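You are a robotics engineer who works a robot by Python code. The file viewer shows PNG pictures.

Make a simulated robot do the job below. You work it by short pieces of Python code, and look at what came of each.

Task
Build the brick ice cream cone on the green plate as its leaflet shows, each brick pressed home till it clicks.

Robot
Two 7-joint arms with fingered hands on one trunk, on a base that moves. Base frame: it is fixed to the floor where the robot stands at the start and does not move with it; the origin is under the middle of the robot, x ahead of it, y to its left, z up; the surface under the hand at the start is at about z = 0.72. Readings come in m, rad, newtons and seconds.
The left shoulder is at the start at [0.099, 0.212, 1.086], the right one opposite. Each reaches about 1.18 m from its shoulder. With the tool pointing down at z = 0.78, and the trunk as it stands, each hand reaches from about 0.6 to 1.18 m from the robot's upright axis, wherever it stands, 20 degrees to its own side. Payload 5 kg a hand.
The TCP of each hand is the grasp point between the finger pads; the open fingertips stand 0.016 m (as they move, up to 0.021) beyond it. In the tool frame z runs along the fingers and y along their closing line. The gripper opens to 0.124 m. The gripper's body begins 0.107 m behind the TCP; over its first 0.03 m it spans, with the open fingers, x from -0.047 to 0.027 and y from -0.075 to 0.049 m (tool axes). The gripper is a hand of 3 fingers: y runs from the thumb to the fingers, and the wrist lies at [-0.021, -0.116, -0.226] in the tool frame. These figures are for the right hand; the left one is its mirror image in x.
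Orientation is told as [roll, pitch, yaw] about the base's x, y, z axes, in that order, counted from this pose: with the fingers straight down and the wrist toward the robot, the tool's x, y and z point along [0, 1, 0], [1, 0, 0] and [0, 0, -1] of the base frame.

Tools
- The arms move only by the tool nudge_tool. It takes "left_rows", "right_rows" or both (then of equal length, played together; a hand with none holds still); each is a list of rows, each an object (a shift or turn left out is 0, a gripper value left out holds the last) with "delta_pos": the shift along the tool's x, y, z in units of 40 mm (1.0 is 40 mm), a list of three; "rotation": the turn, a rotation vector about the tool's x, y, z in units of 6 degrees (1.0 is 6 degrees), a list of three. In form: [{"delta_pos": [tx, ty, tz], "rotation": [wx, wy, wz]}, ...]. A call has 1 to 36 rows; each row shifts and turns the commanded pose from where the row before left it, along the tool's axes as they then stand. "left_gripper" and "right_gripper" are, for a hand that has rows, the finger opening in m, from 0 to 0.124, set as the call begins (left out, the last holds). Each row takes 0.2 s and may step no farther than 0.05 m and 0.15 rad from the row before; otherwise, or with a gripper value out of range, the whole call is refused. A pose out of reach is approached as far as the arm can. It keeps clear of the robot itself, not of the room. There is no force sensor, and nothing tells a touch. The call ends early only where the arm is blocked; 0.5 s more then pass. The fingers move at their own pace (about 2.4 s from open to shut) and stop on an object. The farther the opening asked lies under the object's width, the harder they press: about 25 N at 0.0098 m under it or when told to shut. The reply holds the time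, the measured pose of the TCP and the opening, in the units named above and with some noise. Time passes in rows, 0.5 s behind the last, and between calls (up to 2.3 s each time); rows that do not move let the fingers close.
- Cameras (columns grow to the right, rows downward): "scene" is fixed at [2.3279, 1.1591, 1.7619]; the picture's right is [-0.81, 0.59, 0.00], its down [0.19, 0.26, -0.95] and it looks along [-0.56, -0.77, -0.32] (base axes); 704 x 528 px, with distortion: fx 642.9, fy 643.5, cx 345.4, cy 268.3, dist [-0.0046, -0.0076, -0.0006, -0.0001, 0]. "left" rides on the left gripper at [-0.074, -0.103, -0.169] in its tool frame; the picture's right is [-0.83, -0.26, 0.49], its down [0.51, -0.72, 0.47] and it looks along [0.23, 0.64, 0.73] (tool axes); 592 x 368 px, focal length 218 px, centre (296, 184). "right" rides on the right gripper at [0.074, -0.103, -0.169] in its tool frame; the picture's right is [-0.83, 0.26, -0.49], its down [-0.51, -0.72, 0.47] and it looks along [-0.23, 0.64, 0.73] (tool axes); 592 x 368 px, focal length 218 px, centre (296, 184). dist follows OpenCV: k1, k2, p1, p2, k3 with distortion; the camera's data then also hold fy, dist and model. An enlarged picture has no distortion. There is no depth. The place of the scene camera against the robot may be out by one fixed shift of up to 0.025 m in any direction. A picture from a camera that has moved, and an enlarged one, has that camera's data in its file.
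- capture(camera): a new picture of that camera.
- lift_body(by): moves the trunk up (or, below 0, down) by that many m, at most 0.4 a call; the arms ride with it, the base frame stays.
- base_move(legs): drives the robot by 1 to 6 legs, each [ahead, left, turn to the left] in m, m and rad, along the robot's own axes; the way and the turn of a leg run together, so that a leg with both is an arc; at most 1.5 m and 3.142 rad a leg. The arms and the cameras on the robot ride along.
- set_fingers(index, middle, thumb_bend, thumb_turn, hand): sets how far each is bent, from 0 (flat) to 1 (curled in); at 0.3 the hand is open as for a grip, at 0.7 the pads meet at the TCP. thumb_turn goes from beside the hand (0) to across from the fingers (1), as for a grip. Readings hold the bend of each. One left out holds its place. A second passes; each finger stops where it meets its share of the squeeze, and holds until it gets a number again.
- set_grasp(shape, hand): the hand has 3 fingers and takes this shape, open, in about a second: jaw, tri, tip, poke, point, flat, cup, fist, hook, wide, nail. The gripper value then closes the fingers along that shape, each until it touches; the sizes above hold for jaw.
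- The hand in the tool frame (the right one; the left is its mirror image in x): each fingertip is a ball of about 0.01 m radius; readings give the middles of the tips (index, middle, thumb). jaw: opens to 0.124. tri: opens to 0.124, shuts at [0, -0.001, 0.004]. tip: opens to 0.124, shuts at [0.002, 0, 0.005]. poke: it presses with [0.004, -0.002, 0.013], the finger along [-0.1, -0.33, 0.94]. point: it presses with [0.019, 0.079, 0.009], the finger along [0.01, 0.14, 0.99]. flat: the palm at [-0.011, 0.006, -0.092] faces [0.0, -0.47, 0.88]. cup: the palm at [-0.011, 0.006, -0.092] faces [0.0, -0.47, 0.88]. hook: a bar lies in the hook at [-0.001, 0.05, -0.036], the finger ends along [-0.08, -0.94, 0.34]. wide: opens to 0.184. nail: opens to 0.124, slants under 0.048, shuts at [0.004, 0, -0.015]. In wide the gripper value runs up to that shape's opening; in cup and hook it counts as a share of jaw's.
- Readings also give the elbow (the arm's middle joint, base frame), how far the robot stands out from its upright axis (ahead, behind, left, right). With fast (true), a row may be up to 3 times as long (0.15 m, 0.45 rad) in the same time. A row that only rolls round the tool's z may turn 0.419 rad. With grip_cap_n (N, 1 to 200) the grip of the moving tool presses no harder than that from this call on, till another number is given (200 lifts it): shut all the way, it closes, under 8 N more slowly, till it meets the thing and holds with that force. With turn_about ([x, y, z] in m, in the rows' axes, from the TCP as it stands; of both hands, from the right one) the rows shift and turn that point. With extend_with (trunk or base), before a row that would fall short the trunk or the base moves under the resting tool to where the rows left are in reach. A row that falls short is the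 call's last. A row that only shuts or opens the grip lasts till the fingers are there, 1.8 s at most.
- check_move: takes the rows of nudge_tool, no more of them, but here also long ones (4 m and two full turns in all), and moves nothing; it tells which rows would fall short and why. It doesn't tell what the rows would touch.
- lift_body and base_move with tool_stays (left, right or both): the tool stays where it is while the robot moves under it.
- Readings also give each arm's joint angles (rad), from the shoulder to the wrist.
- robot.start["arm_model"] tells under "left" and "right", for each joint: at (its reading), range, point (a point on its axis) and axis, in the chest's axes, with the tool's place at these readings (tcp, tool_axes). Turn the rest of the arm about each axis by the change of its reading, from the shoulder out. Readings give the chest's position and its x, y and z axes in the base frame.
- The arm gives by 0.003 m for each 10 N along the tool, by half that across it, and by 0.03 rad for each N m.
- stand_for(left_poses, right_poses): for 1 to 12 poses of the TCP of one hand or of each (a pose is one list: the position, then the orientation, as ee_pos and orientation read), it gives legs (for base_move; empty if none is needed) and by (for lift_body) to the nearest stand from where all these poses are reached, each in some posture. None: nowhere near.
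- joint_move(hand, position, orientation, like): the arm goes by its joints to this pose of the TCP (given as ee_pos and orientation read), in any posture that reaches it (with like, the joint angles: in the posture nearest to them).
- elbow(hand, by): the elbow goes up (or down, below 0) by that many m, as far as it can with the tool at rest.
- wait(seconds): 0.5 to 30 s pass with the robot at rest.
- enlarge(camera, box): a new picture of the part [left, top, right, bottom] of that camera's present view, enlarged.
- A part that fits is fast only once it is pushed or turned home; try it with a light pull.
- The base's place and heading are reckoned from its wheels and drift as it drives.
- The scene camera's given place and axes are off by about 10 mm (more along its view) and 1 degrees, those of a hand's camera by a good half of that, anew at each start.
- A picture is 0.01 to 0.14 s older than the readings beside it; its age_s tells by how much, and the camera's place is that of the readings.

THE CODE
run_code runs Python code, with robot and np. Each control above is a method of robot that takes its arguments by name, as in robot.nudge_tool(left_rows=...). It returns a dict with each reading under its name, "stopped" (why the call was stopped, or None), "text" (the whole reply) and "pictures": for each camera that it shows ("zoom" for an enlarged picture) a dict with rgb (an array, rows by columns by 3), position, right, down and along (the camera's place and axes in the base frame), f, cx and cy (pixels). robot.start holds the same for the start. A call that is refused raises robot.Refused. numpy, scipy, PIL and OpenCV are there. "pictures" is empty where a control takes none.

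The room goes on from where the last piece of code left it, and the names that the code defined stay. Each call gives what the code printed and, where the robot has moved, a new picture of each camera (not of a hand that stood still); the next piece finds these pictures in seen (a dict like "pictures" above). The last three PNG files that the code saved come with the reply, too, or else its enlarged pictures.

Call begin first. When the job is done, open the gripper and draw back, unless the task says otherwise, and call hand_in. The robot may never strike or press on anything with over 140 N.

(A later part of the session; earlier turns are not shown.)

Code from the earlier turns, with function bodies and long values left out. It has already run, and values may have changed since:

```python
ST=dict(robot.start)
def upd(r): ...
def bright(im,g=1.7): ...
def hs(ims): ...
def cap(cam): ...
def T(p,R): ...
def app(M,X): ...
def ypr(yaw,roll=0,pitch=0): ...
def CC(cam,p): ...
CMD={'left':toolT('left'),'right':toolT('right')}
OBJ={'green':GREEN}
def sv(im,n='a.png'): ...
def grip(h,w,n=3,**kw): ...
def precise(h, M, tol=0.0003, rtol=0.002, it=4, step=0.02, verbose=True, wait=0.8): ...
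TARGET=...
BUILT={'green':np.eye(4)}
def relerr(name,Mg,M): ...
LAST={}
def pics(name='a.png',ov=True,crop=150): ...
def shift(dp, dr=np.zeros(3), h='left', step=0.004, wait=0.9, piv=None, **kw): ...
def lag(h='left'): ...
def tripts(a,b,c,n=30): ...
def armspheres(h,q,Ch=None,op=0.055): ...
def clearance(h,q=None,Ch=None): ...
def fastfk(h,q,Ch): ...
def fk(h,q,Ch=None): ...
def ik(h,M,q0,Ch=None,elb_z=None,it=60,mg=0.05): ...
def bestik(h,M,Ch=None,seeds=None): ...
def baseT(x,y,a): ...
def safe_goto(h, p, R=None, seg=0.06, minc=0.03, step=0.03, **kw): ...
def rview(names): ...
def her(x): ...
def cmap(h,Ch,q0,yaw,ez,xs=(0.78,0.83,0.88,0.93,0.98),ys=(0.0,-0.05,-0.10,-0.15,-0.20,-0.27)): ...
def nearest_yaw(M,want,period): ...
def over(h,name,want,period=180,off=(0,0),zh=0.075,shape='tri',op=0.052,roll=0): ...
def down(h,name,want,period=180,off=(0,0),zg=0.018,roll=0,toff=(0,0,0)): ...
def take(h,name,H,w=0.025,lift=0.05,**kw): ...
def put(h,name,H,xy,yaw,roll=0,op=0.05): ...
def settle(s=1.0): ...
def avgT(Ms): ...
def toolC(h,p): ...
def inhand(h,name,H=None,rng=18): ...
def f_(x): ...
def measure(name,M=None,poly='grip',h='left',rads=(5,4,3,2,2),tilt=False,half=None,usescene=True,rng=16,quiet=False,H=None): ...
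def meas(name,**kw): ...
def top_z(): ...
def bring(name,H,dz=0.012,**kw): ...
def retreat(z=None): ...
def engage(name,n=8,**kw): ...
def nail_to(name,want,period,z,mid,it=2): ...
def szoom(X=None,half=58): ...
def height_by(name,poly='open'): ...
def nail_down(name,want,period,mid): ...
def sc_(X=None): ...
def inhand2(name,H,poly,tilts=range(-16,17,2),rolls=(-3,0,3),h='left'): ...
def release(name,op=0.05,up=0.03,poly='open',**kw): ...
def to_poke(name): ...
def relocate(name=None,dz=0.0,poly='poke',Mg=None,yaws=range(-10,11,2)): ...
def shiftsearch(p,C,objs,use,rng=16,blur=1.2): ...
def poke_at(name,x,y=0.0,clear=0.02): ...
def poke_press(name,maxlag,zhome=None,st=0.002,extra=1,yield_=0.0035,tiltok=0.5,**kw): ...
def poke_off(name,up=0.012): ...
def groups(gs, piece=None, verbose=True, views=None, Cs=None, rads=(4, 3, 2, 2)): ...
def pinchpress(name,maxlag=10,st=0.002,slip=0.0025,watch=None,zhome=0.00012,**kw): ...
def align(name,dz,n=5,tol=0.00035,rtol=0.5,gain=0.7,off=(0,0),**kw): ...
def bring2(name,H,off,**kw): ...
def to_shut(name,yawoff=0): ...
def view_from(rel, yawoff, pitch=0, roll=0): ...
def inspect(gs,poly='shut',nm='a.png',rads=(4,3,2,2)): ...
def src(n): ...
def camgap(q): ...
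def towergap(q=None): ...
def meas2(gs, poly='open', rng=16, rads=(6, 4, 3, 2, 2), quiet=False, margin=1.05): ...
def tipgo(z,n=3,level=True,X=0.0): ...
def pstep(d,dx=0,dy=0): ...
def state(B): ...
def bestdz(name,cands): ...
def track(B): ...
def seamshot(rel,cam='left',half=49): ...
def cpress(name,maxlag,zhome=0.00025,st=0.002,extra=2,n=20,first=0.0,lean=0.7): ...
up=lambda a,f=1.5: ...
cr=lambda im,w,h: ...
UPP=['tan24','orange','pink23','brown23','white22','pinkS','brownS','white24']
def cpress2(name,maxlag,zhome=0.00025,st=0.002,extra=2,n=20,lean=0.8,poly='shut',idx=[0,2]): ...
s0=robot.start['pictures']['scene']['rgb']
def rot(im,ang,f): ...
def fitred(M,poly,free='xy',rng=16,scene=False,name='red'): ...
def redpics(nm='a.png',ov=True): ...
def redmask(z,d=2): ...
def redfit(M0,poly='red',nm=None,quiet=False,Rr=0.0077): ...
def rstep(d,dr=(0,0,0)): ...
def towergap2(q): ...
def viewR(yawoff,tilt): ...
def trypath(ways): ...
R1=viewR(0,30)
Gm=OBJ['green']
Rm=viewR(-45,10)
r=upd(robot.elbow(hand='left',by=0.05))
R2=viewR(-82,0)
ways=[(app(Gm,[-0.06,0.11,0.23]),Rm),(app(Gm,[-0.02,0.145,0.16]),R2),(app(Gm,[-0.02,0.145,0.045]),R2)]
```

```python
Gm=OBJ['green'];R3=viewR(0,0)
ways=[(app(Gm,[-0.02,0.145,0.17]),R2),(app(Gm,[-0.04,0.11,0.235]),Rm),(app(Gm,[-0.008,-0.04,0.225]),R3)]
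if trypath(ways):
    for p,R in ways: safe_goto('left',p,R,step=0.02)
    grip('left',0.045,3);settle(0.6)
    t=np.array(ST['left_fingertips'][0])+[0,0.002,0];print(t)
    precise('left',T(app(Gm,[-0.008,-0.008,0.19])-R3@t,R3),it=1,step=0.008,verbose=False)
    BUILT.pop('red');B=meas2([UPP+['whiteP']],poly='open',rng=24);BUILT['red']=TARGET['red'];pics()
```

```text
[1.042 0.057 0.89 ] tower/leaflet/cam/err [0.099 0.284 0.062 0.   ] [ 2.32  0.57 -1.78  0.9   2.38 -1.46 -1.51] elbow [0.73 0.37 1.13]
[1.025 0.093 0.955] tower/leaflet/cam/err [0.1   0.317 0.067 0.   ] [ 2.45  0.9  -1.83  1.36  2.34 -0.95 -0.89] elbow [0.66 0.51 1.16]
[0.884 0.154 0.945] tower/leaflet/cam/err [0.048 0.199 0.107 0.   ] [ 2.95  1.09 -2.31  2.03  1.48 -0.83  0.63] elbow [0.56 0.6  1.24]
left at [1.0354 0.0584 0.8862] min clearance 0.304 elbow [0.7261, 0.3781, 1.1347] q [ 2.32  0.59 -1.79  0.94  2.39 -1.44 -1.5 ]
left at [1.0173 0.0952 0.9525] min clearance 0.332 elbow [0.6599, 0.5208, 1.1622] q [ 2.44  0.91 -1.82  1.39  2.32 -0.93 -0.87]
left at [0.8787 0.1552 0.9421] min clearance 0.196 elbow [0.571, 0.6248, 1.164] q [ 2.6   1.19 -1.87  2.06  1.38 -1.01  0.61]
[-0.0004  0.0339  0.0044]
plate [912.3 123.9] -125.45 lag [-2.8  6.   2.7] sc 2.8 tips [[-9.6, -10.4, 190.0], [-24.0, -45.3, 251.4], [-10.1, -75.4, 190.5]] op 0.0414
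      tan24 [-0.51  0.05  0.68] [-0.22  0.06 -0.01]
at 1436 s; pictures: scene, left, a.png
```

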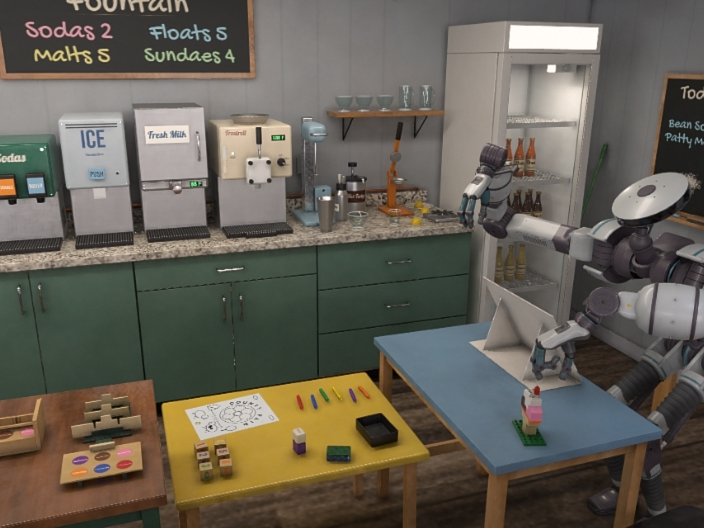

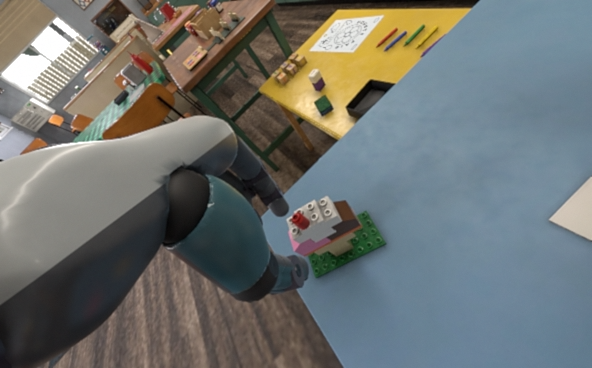

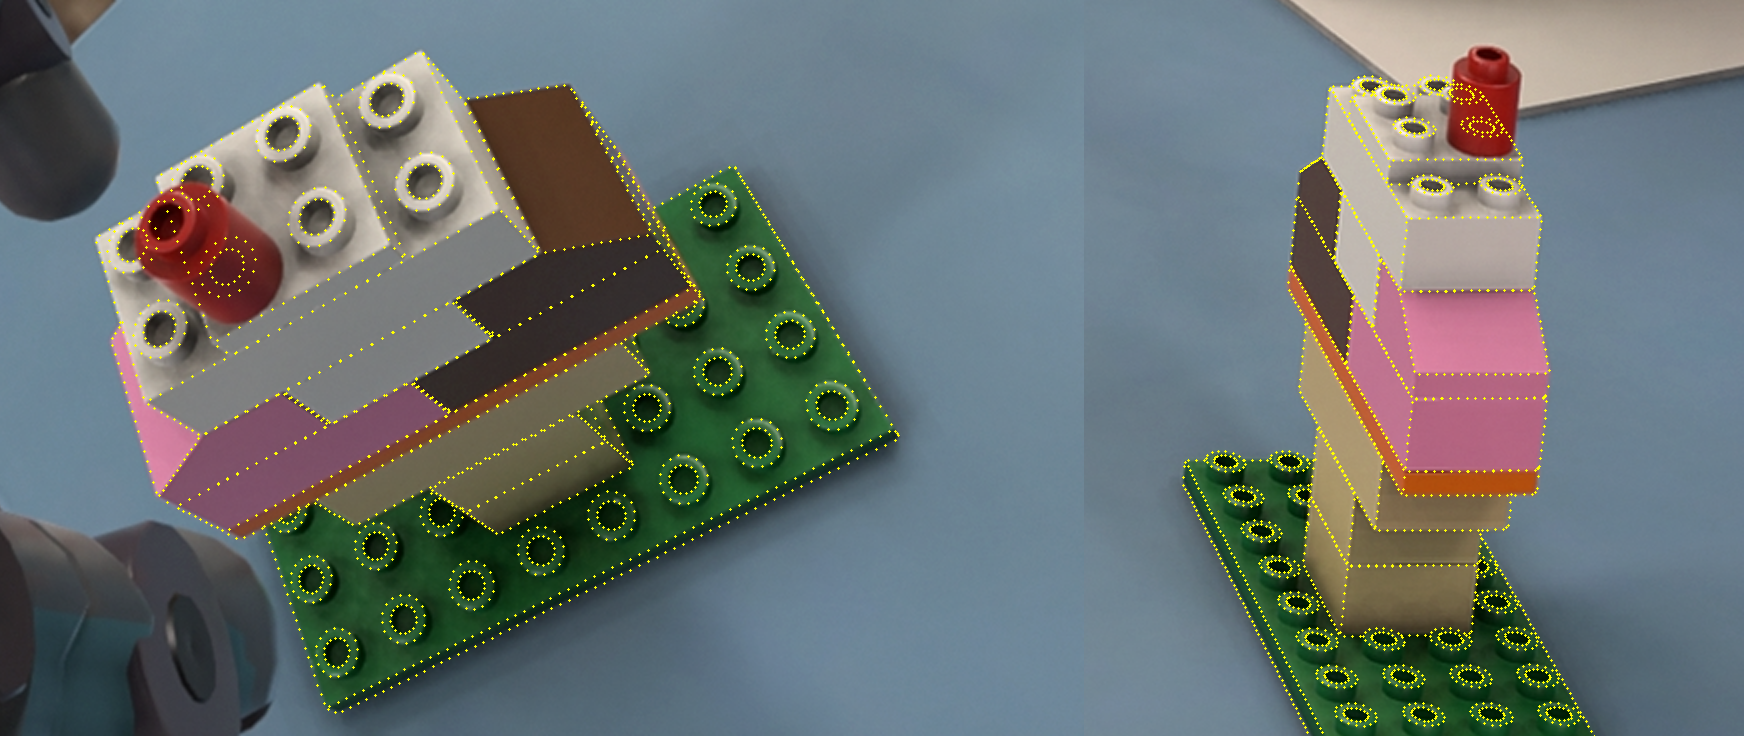

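```python
def threeviews(nm='a.png',rel=(-0.008,-0.008,0.158)):
    a=np.asarray(seamshot(rel)).astype(np.uint8);b=np.asarray(seamshot(rel,'scene',58)).astype(np.uint8);c=np.asarray(seamshot(rel,'right')).astype(np.uint8)
    sv(hs([up(cr(a,150,150),2),up(cr(b,75,75),4),up(cr(c,100,100),3)]),nm)
GS=[UPP+['whiteP','red']]
shift([0.0003,0.0002,-0.017],step=0.004);B=meas2(GS,poly='open');threeviews()
```

```text
plate [912.1 123.7] -125.42 lag [-2.4  5.6  2.8] sc 2.7 tips [[-9.8, -9.4, 173.0], [-24.3, -44.3, 234.4], [-10.4, -74.4, 173.5]] op 0.0414
      tan24 [-0.56  0.03  0.68] [-0.28 -0.05 -0.03]
at 1438 s; pictures: scene, left, a.png
```

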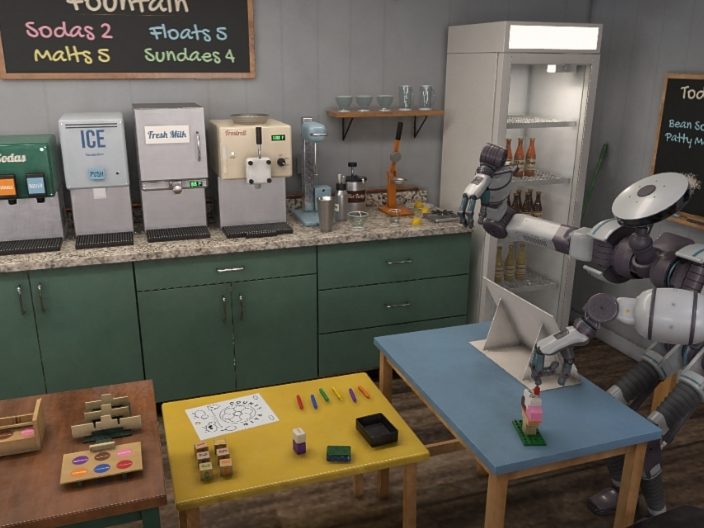

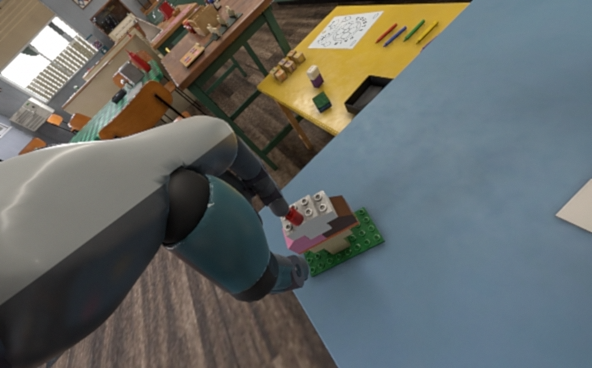

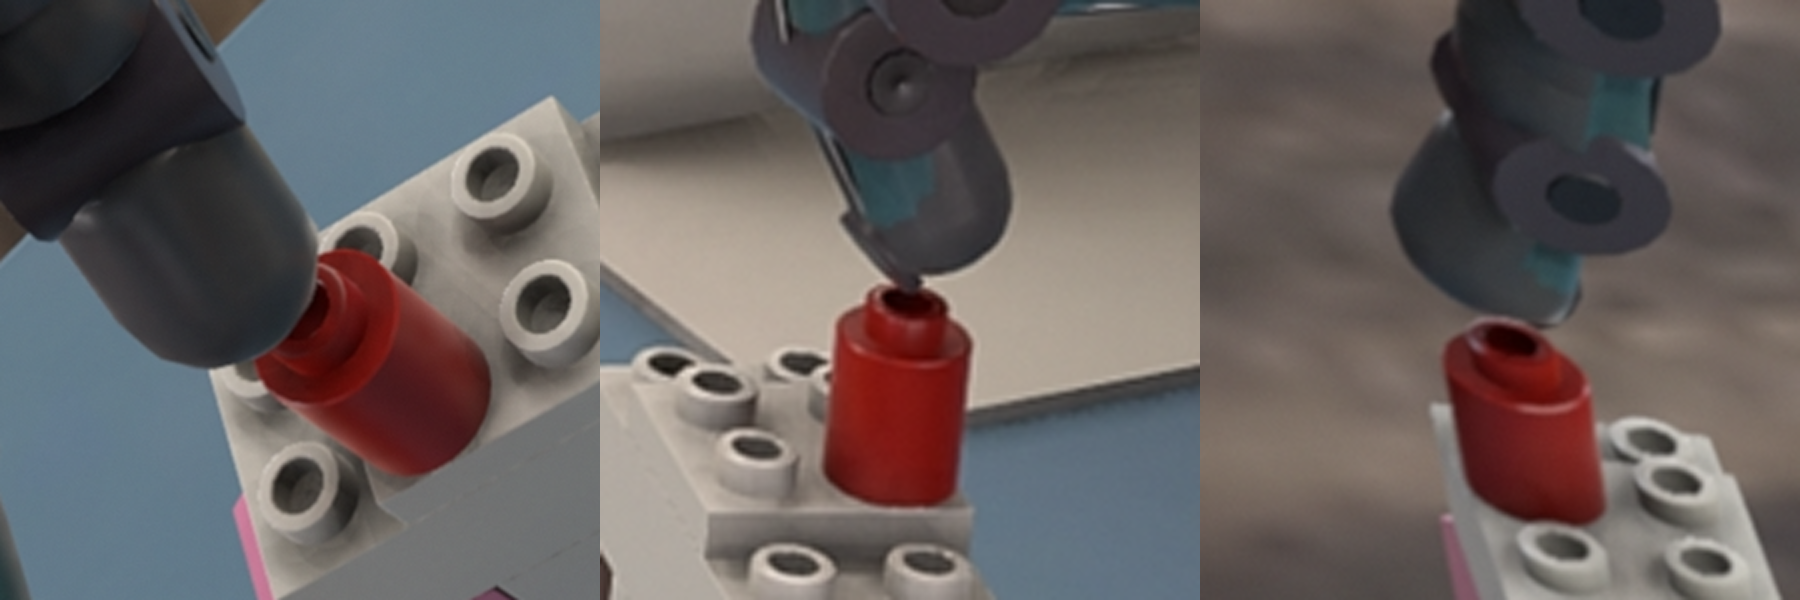

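```python
l0=np.mean([(settle(0.5),lag()[2])[1] for _ in range(2)]);print('base lag',l0);z_prev=None;zc=[];cmd0=CMD['left'][2,3];tz0=LAST['tips'][0,2]
for i,d in enumerate([0.003,0.0015,0.0015,0.0015,0.0012,0.0012,0.0012,0.0012,0.0012]):
    shift([0,0.0001 if i>2 else 0,-d],step=0.001,wait=0.6);B=meas2(GS,poly='open')
    dp,dr=relerr('tan24',OBJ['green'],OBJ['green']@B['tan24'])
    tz=app(np.linalg.inv(OBJ['green'])@LAST['tool'],[0,0,0])[2]
    if i==0: off0=tz-CMD['left'][2,3]
    sp=(tz-CMD['left'][2,3]-off0)*1000;print('   spring',round(sp,1),'mm  ~N',round(sp/0.3))
    if sp>3.4 or np.degrees(np.abs(dr[:2]).max())>0.55: break
threeviews('b.png')
```

```text
base lag 2.8
plate [912.1 123.7] -125.43 lag [-2.7  6.   3.1] sc 2.9 tips [[-8.7, -10.2, 170.1], [-23.2, -45.2, 231.4], [-9.3, -75.2, 170.6]] op 0.0418
      tan24 [-0.53  0.03  0.66] [-0.27 -0.02 -0.03]
   spring 0.0 mm  ~N 0
plate [912.2 123.7] -125.43 lag [-3.5  5.5  2.6] sc 2.8 tips [[-9.5, -11.0, 169.2], [-23.0, -45.6, 231.0], [-9.4, -76.5, 170.6]] op 0.0442
      tan24 [-0.53  0.04  0.64] [-0.27 -0.04 -0.03]
   spring 1.1 mm  ~N 4
plate [912.2 123.7] -125.44 lag [-3.   5.6  1.1] sc 2.9 tips [[-9.7, -11.1, 169.2], [-23.1, -45.8, 230.9], [-9.6, -76.6, 170.4]] op 0.0442
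      tan24 [-0.55  0.08  0.61] [-0.3  -0.11 -0.02]
   spring 2.6 mm  ~N 9
plate [912.2 123.7] -125.44 lag [-1.7  5.  -0.5] sc 2.9 tips [[-8.1, -10.5, 168.8], [-23.1, -45.4, 229.9], [-9.6, -76.1, 169.4]] op 0.0475
      tan24 [-0.57  0.09  0.63] [-0.28 -0.08 -0.02]
   spring 3.1 mm  ~N 10
plate [912.2 123.7] -125.44 lag [-3.1  4.6 -2.3] sc 2.8 tips [[-8.2, -10.3, 168.0], [-22.8, -45.3, 230.8], [-9.3, -75.7, 170.1]] op 0.0412
      tan24 [-0.56  0.09  0.6 ] [-0.34 -0.12 -0.03]
   spring 5.2 mm  ~N 17
at 1446 s; pictures: scene, left, b.png
```

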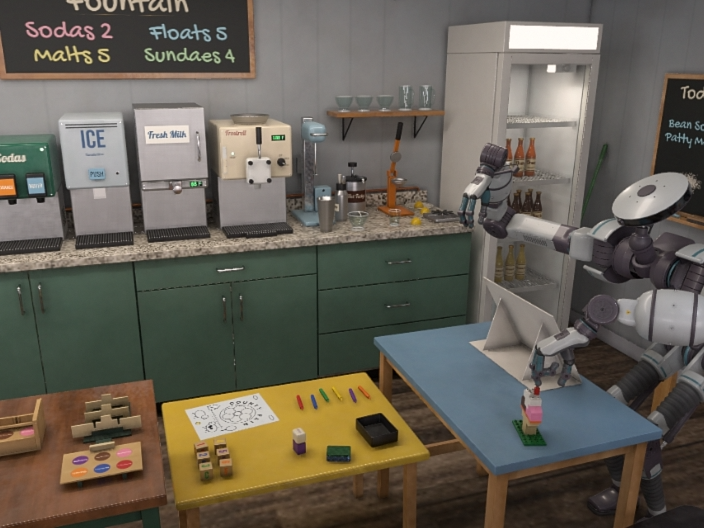

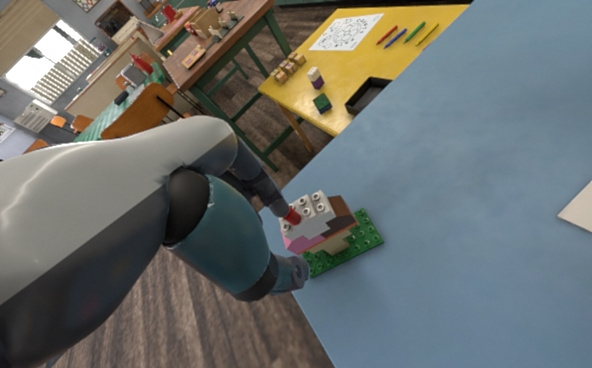

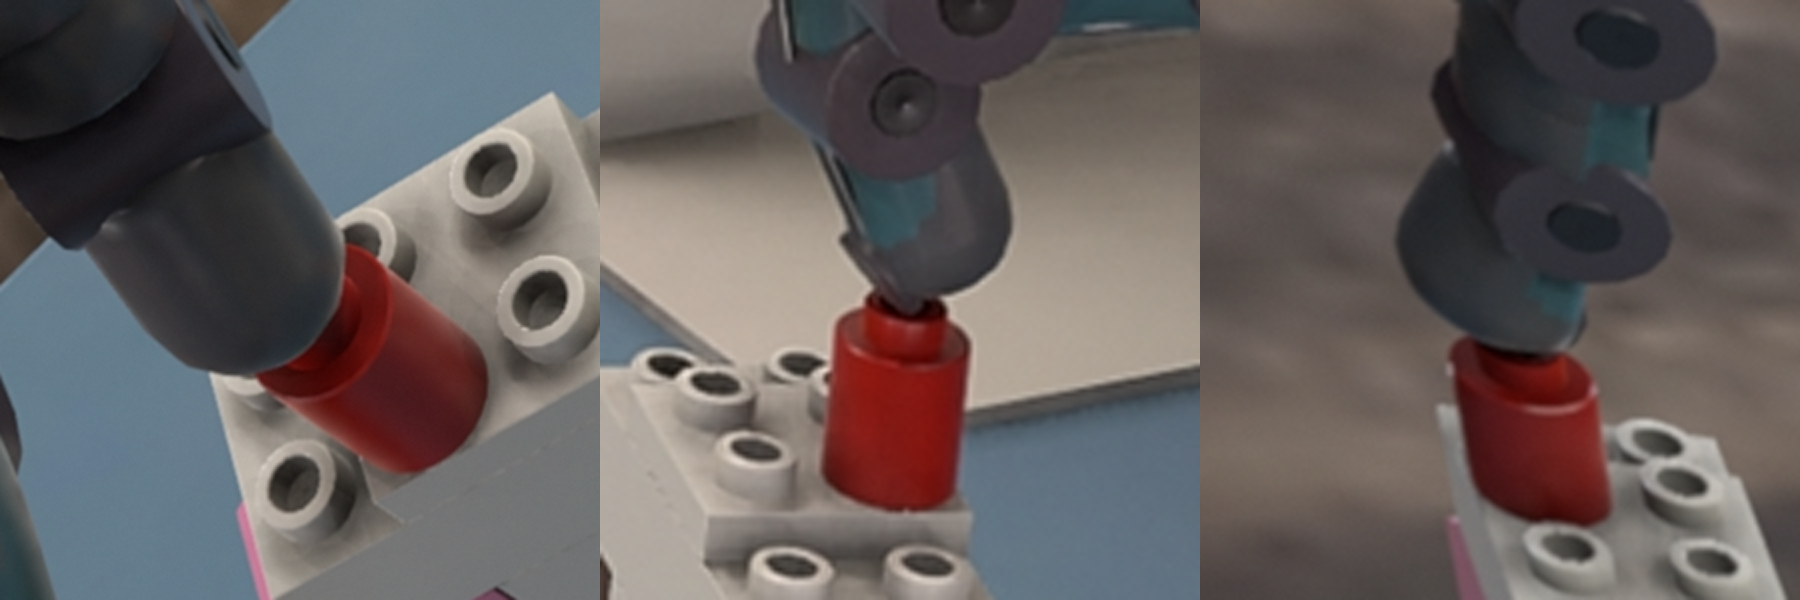

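```python
shift([0,-0.0002,0.009],step=0.0015,wait=0.4);shift([0,0,0.045],step=0.008,wait=0.6)
B=meas2(GS,poly='open')
Gm=OBJ['green'];R1=viewR(0,30)
ways=[(app(Gm,[-0.122,0.044,0.225]),R1),(app(Gm,[-0.122,0.044,0.075]),R1)]
if trypath(ways):
    for p,R in ways: safe_goto('left',p,R,step=0.02)
    settle(0.8)
    a=seamshot([-0.006,-0.014,0.134],half=62);b=seamshot([0,-0.016,0.088],half=105);c=seamshot([0,-0.016,0.03],half=62)
    for im,n in((a,'a'),(b,'b'),(c,'c')): sv(up(np.asarray(im).astype(np.uint8),2),n+'.png')
```

```text
plate [912.2 123.8] -125.44 lag [-1.6  6.7  3. ] sc 2.9 tips [[-9.6, -8.9, 217.7], [-24.2, -44.8, 279.9], [-10.7, -76.0, 219.6]] op 0.0435
      tan24 [-0.64  0.1   0.67] [-0.34 -0.21 -0.03]
[1.019 0.198 0.945] tower/leaflet/cam/err [0.056 0.212 0.112 0.   ] [ 2.45  1.3  -1.86  1.89  1.02 -0.41  0.66] elbow [0.54 0.65 1.11]
[1.019 0.198 0.795] tower/leaflet/cam/err [0.057 0.272 0.112 0.   ] [ 2.06  1.27 -1.72  1.84  0.45 -0.28  1.08] elbow [0.56 0.64 1.05]
left at [1.0127 0.1981 0.9436] min clearance 0.276 elbow [0.5395, 0.6524, 1.1108] q [ 2.46  1.3  -1.86  1.9   1.02 -0.41  0.65]
left at [1.0124 0.1973 0.793 ] min clearance 0.282 elbow [0.5551, 0.6436, 1.0499] q [ 2.01  1.27 -1.67  1.84  0.44 -0.28  1.08]
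at 1455 s; pictures: scene, left, a.png, b.png, c.png
```

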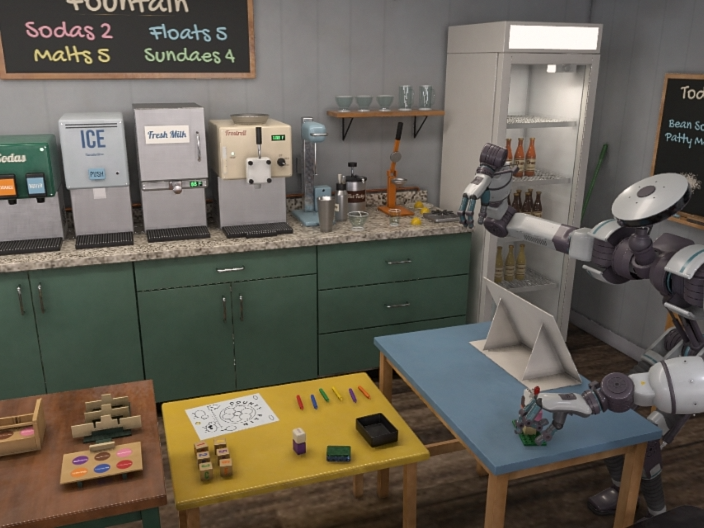

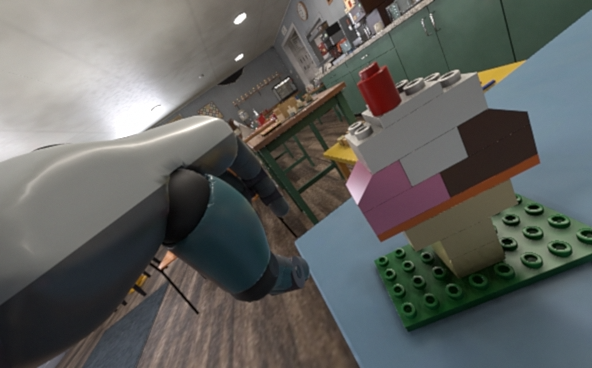

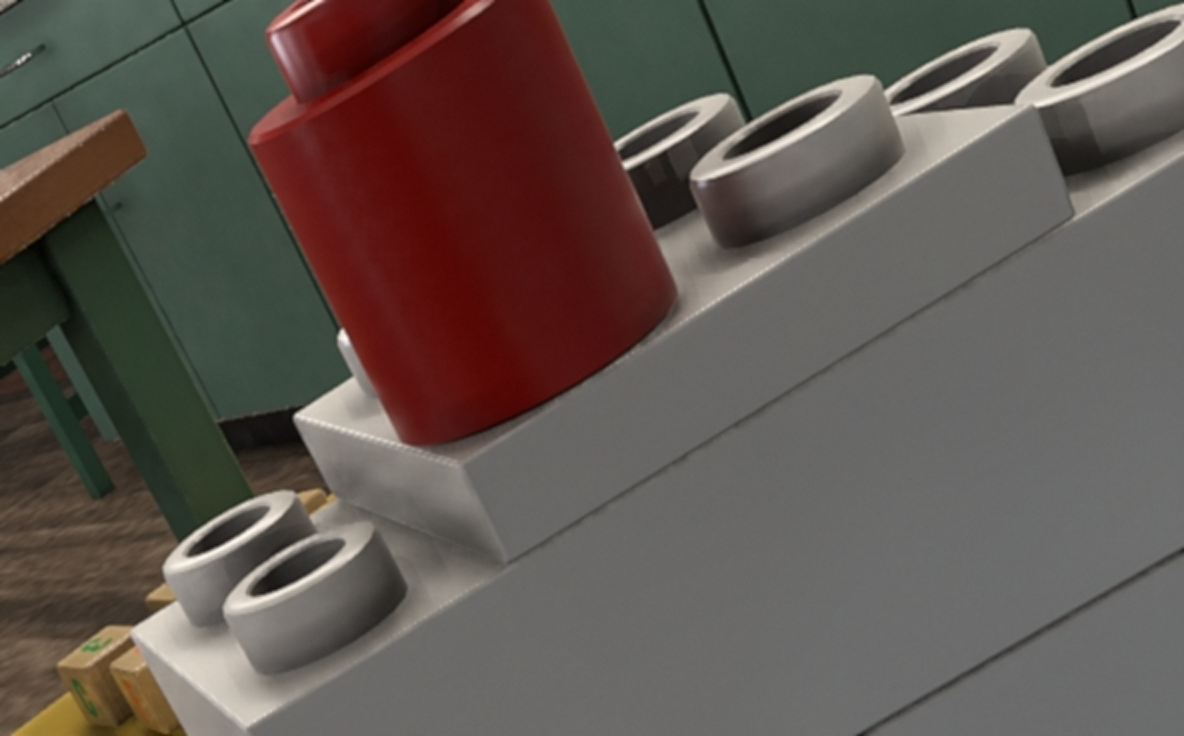

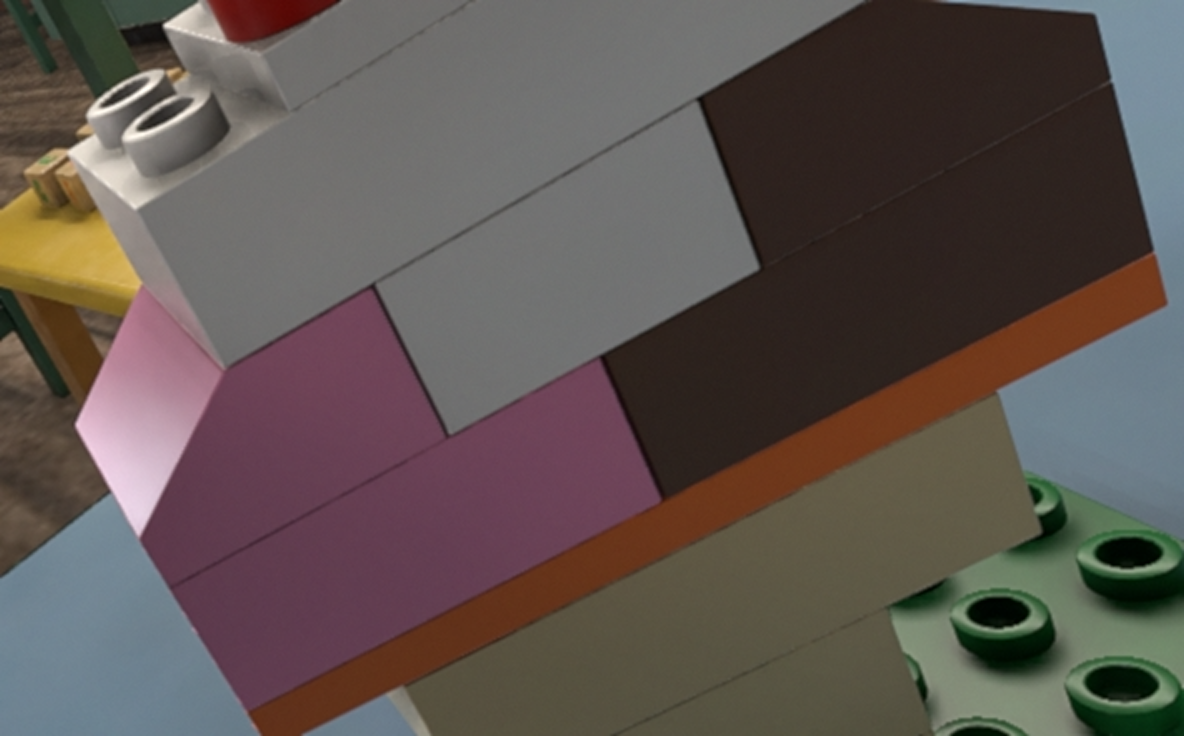

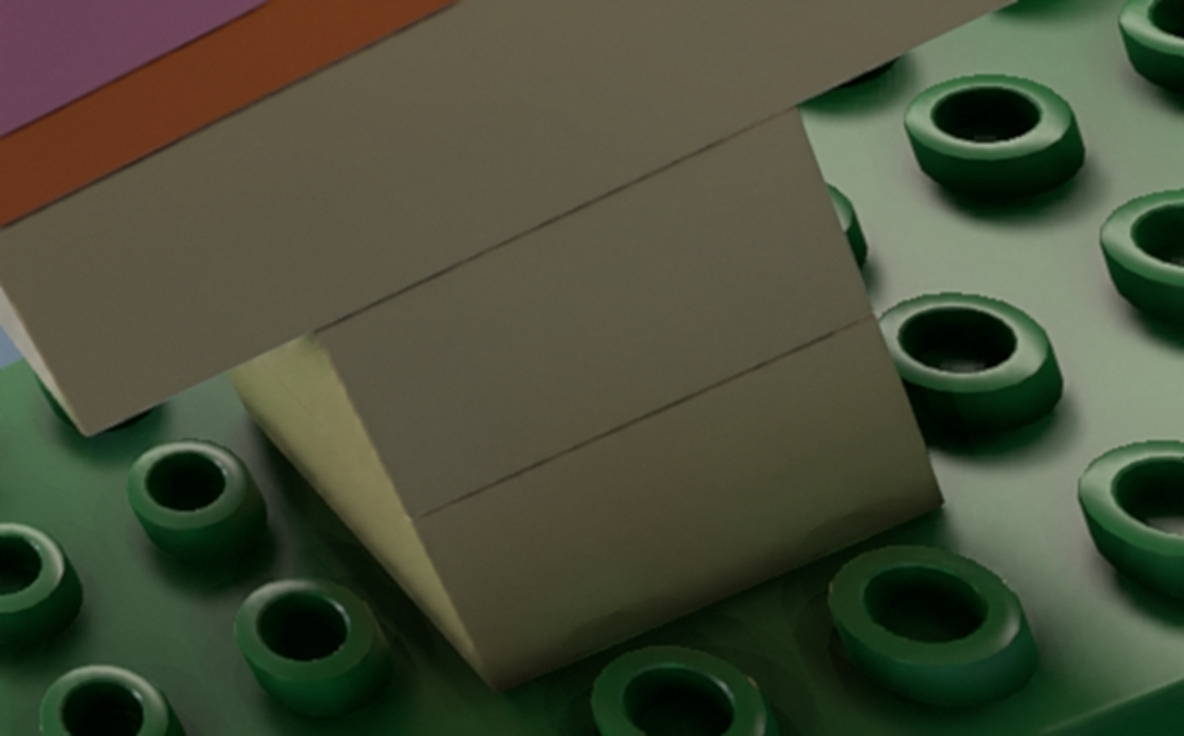

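```python
a=np.asarray(seamshot([0.046,-0.016,0.084])).astype(np.uint8);b=np.asarray(seamshot([-0.046,-0.016,0.082])).astype(np.uint8)
gam=lambda im: (255*(im/255.)**0.7).astype(np.uint8)
sv(gam(up(a,2.4)),'a.png');sv(gam(up(b,2.4)),'b.png')
```

```text
at 1455 s; pictures: a.png, b.png
```

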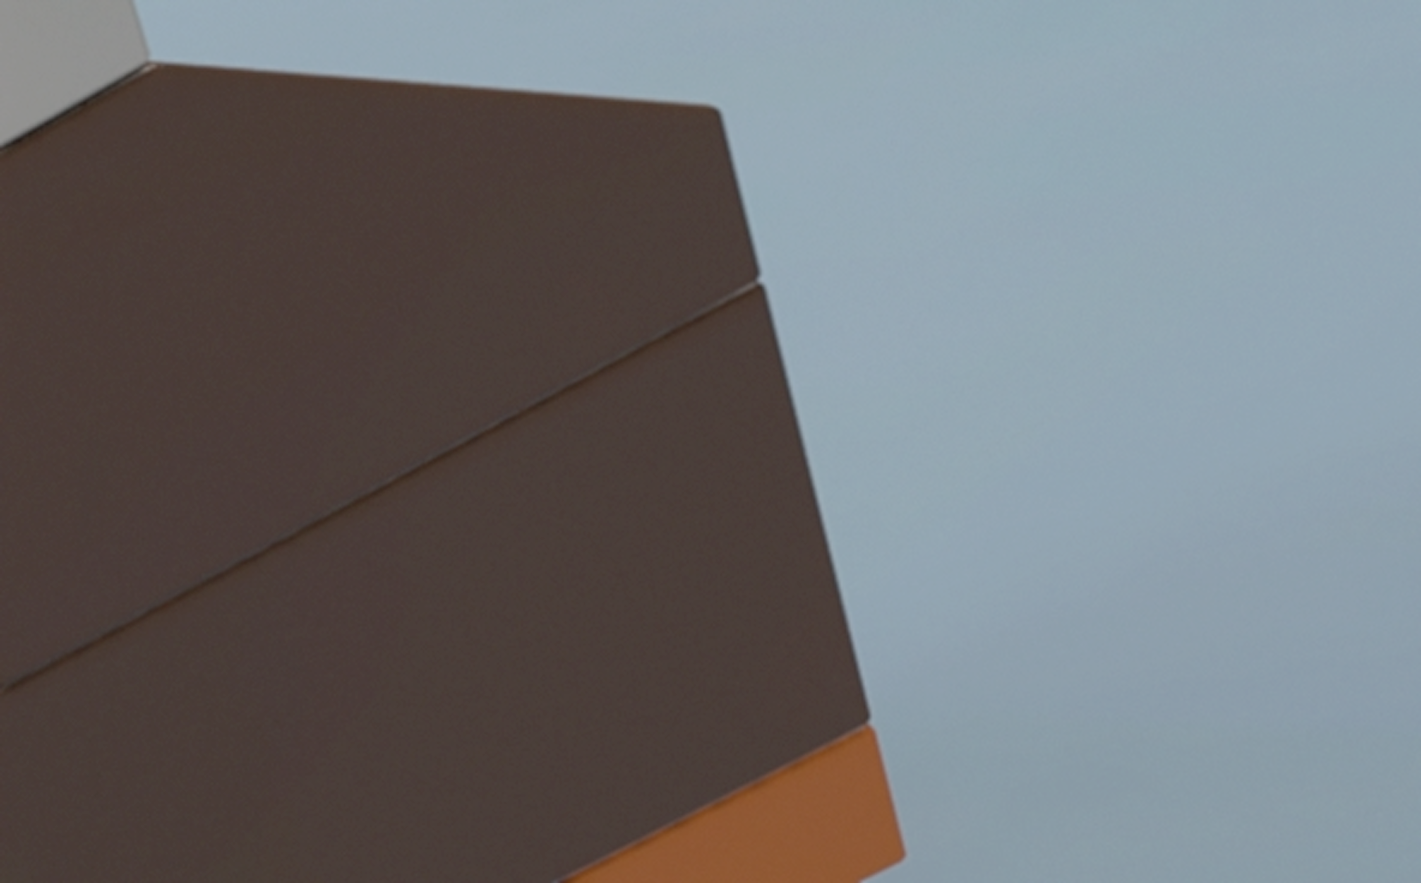

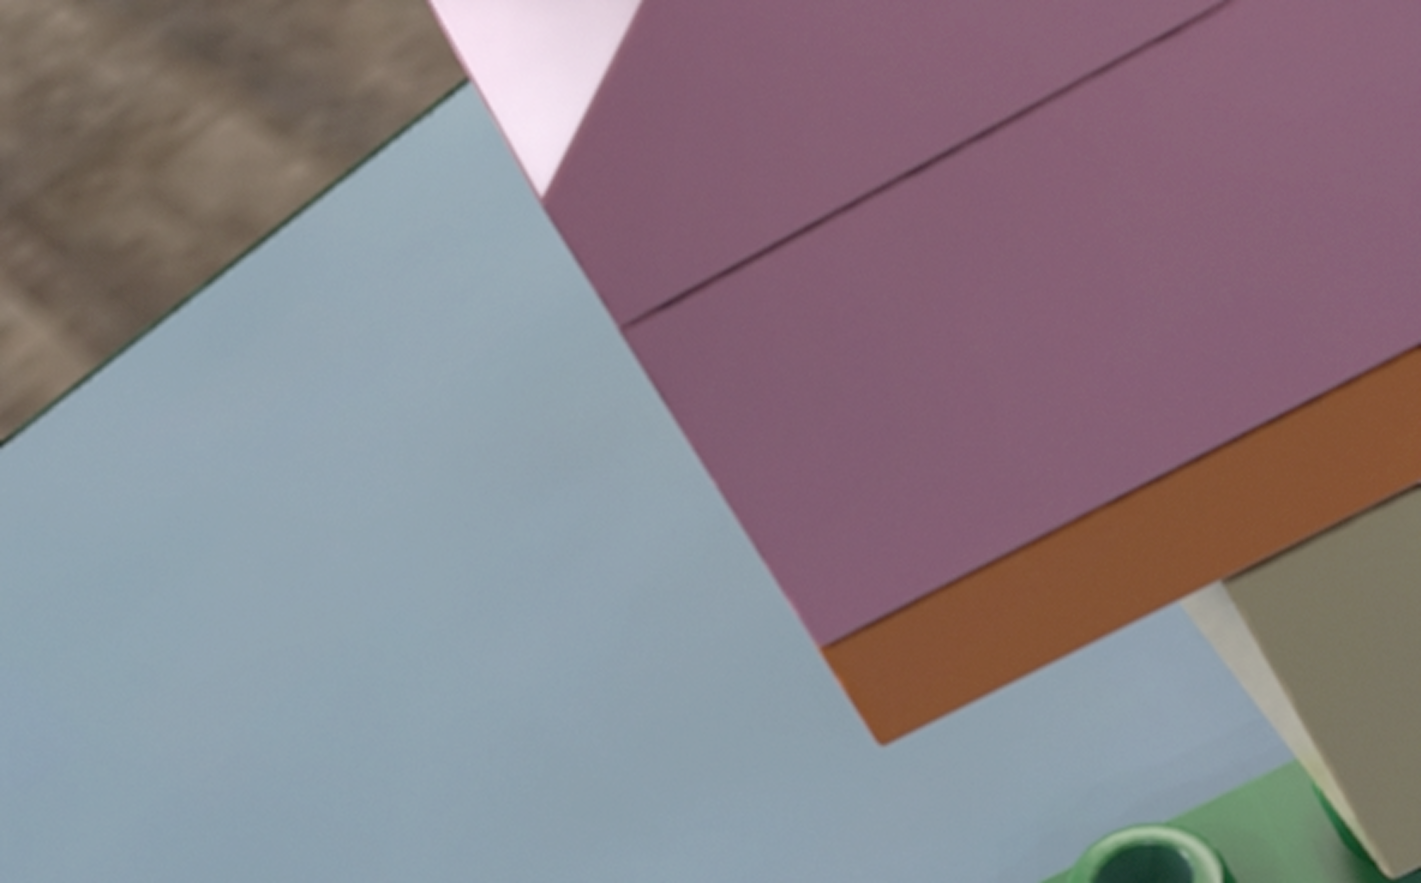

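```python
Gm=OBJ['green']
ways=[(app(Gm,[-0.135,0.035,0.25]),R1),(np.array([0.86,0.36,1.02]),ypr(-20,0,-10))]
if trypath(ways):
    for p,R in ways: safe_goto('left',p,R,step=0.02)
    upd(robot.set_grasp(shape='jaw',hand='left'));grip('left',0.12,5)
settle(3.0)
print(ST['left_ee_pos'],ST['left_opening'],ST['right_ee_pos'],ST['right_opening'],min(towergap2(np.array(ST['left_joint angles'])).values()),min(clearance('left').values()),min(clearance('right').values()))
s1=cap('scene')['rgb'];sv(hs([up(np.asarray(s0)[260:490,360:680].astype(np.uint8),2.7),up(np.asarray(s1)[260:490,360:680].astype(np.uint8),2.7)]),'a.png')
c=np.asarray(seamshot([0,0,0.078],'scene',58)).astype(np.uint8);sv(up(cr(c,170,240),2),'b.png')
```

```text
[1.019 0.213 0.97 ] tower/leaflet/cam/err [0.06  0.279 0.112 0.   ] [ 2.52  1.31 -1.89  1.88  1.14 -0.42  0.55] elbow [0.53 0.66 1.12]
[0.86 0.36 1.02] tower/leaflet/cam/err [0.131 0.301 0.112 0.   ] [ 2.75  1.61 -1.78  2.13  1.36 -1.13  0.51] elbow [0.41 0.72 1.09]
left at [1.0141 0.214  0.969 ] min clearance 0.295 elbow [0.5291, 0.6594, 1.1204] q [ 2.49  1.32 -1.87  1.89  1.12 -0.42  0.56]
left at [0.8544 0.3609 1.0169] min clearance 0.364 elbow [0.4052, 0.7227, 1.0911] q [ 2.6   1.63 -1.64  2.15  1.35 -1.12  0.51]
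[0.8544, 0.3609, 1.017] 0.1163 [0.5887, -0.4263, 1.1993] 0.0488 0.231 0.366 0.203
at 1465 s; pictures: scene, left, a.png, b.png
```

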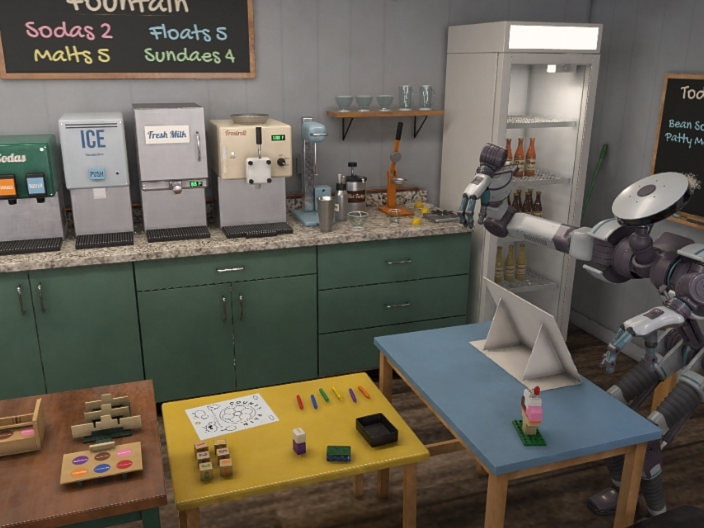

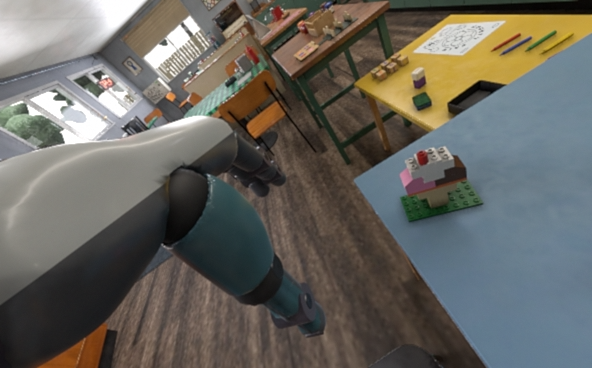

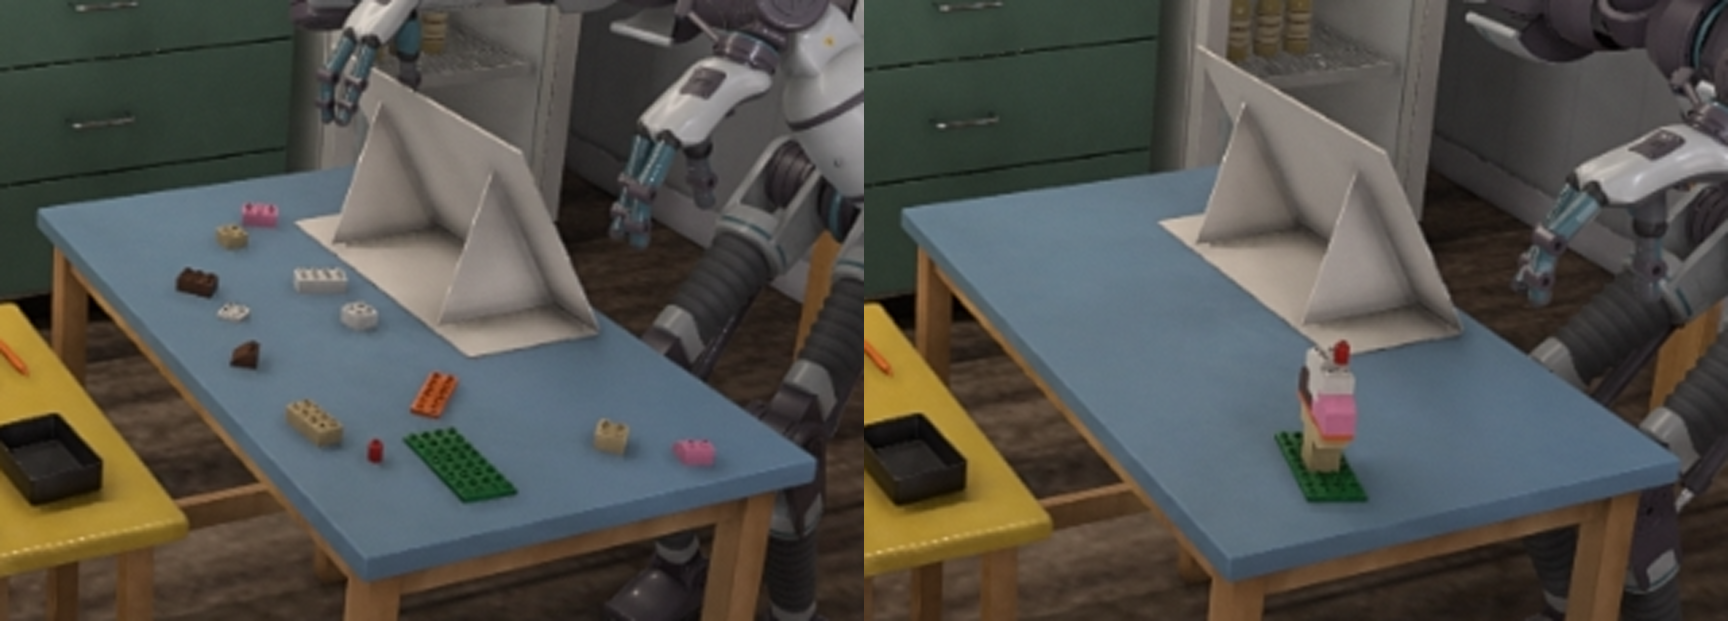

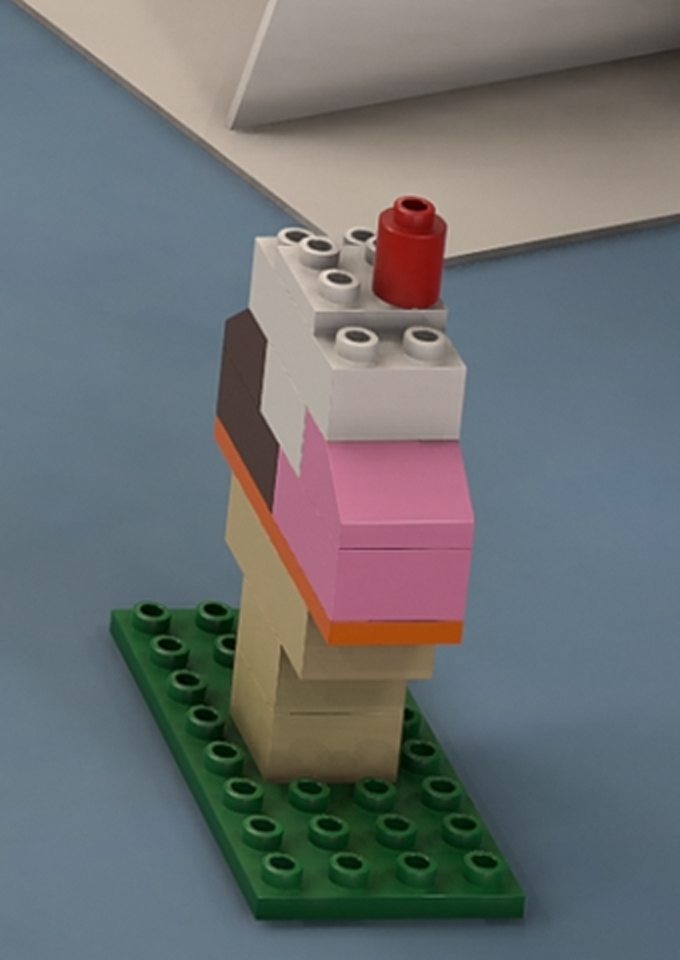

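Request:
hand_in()

```text
Handed in.
```

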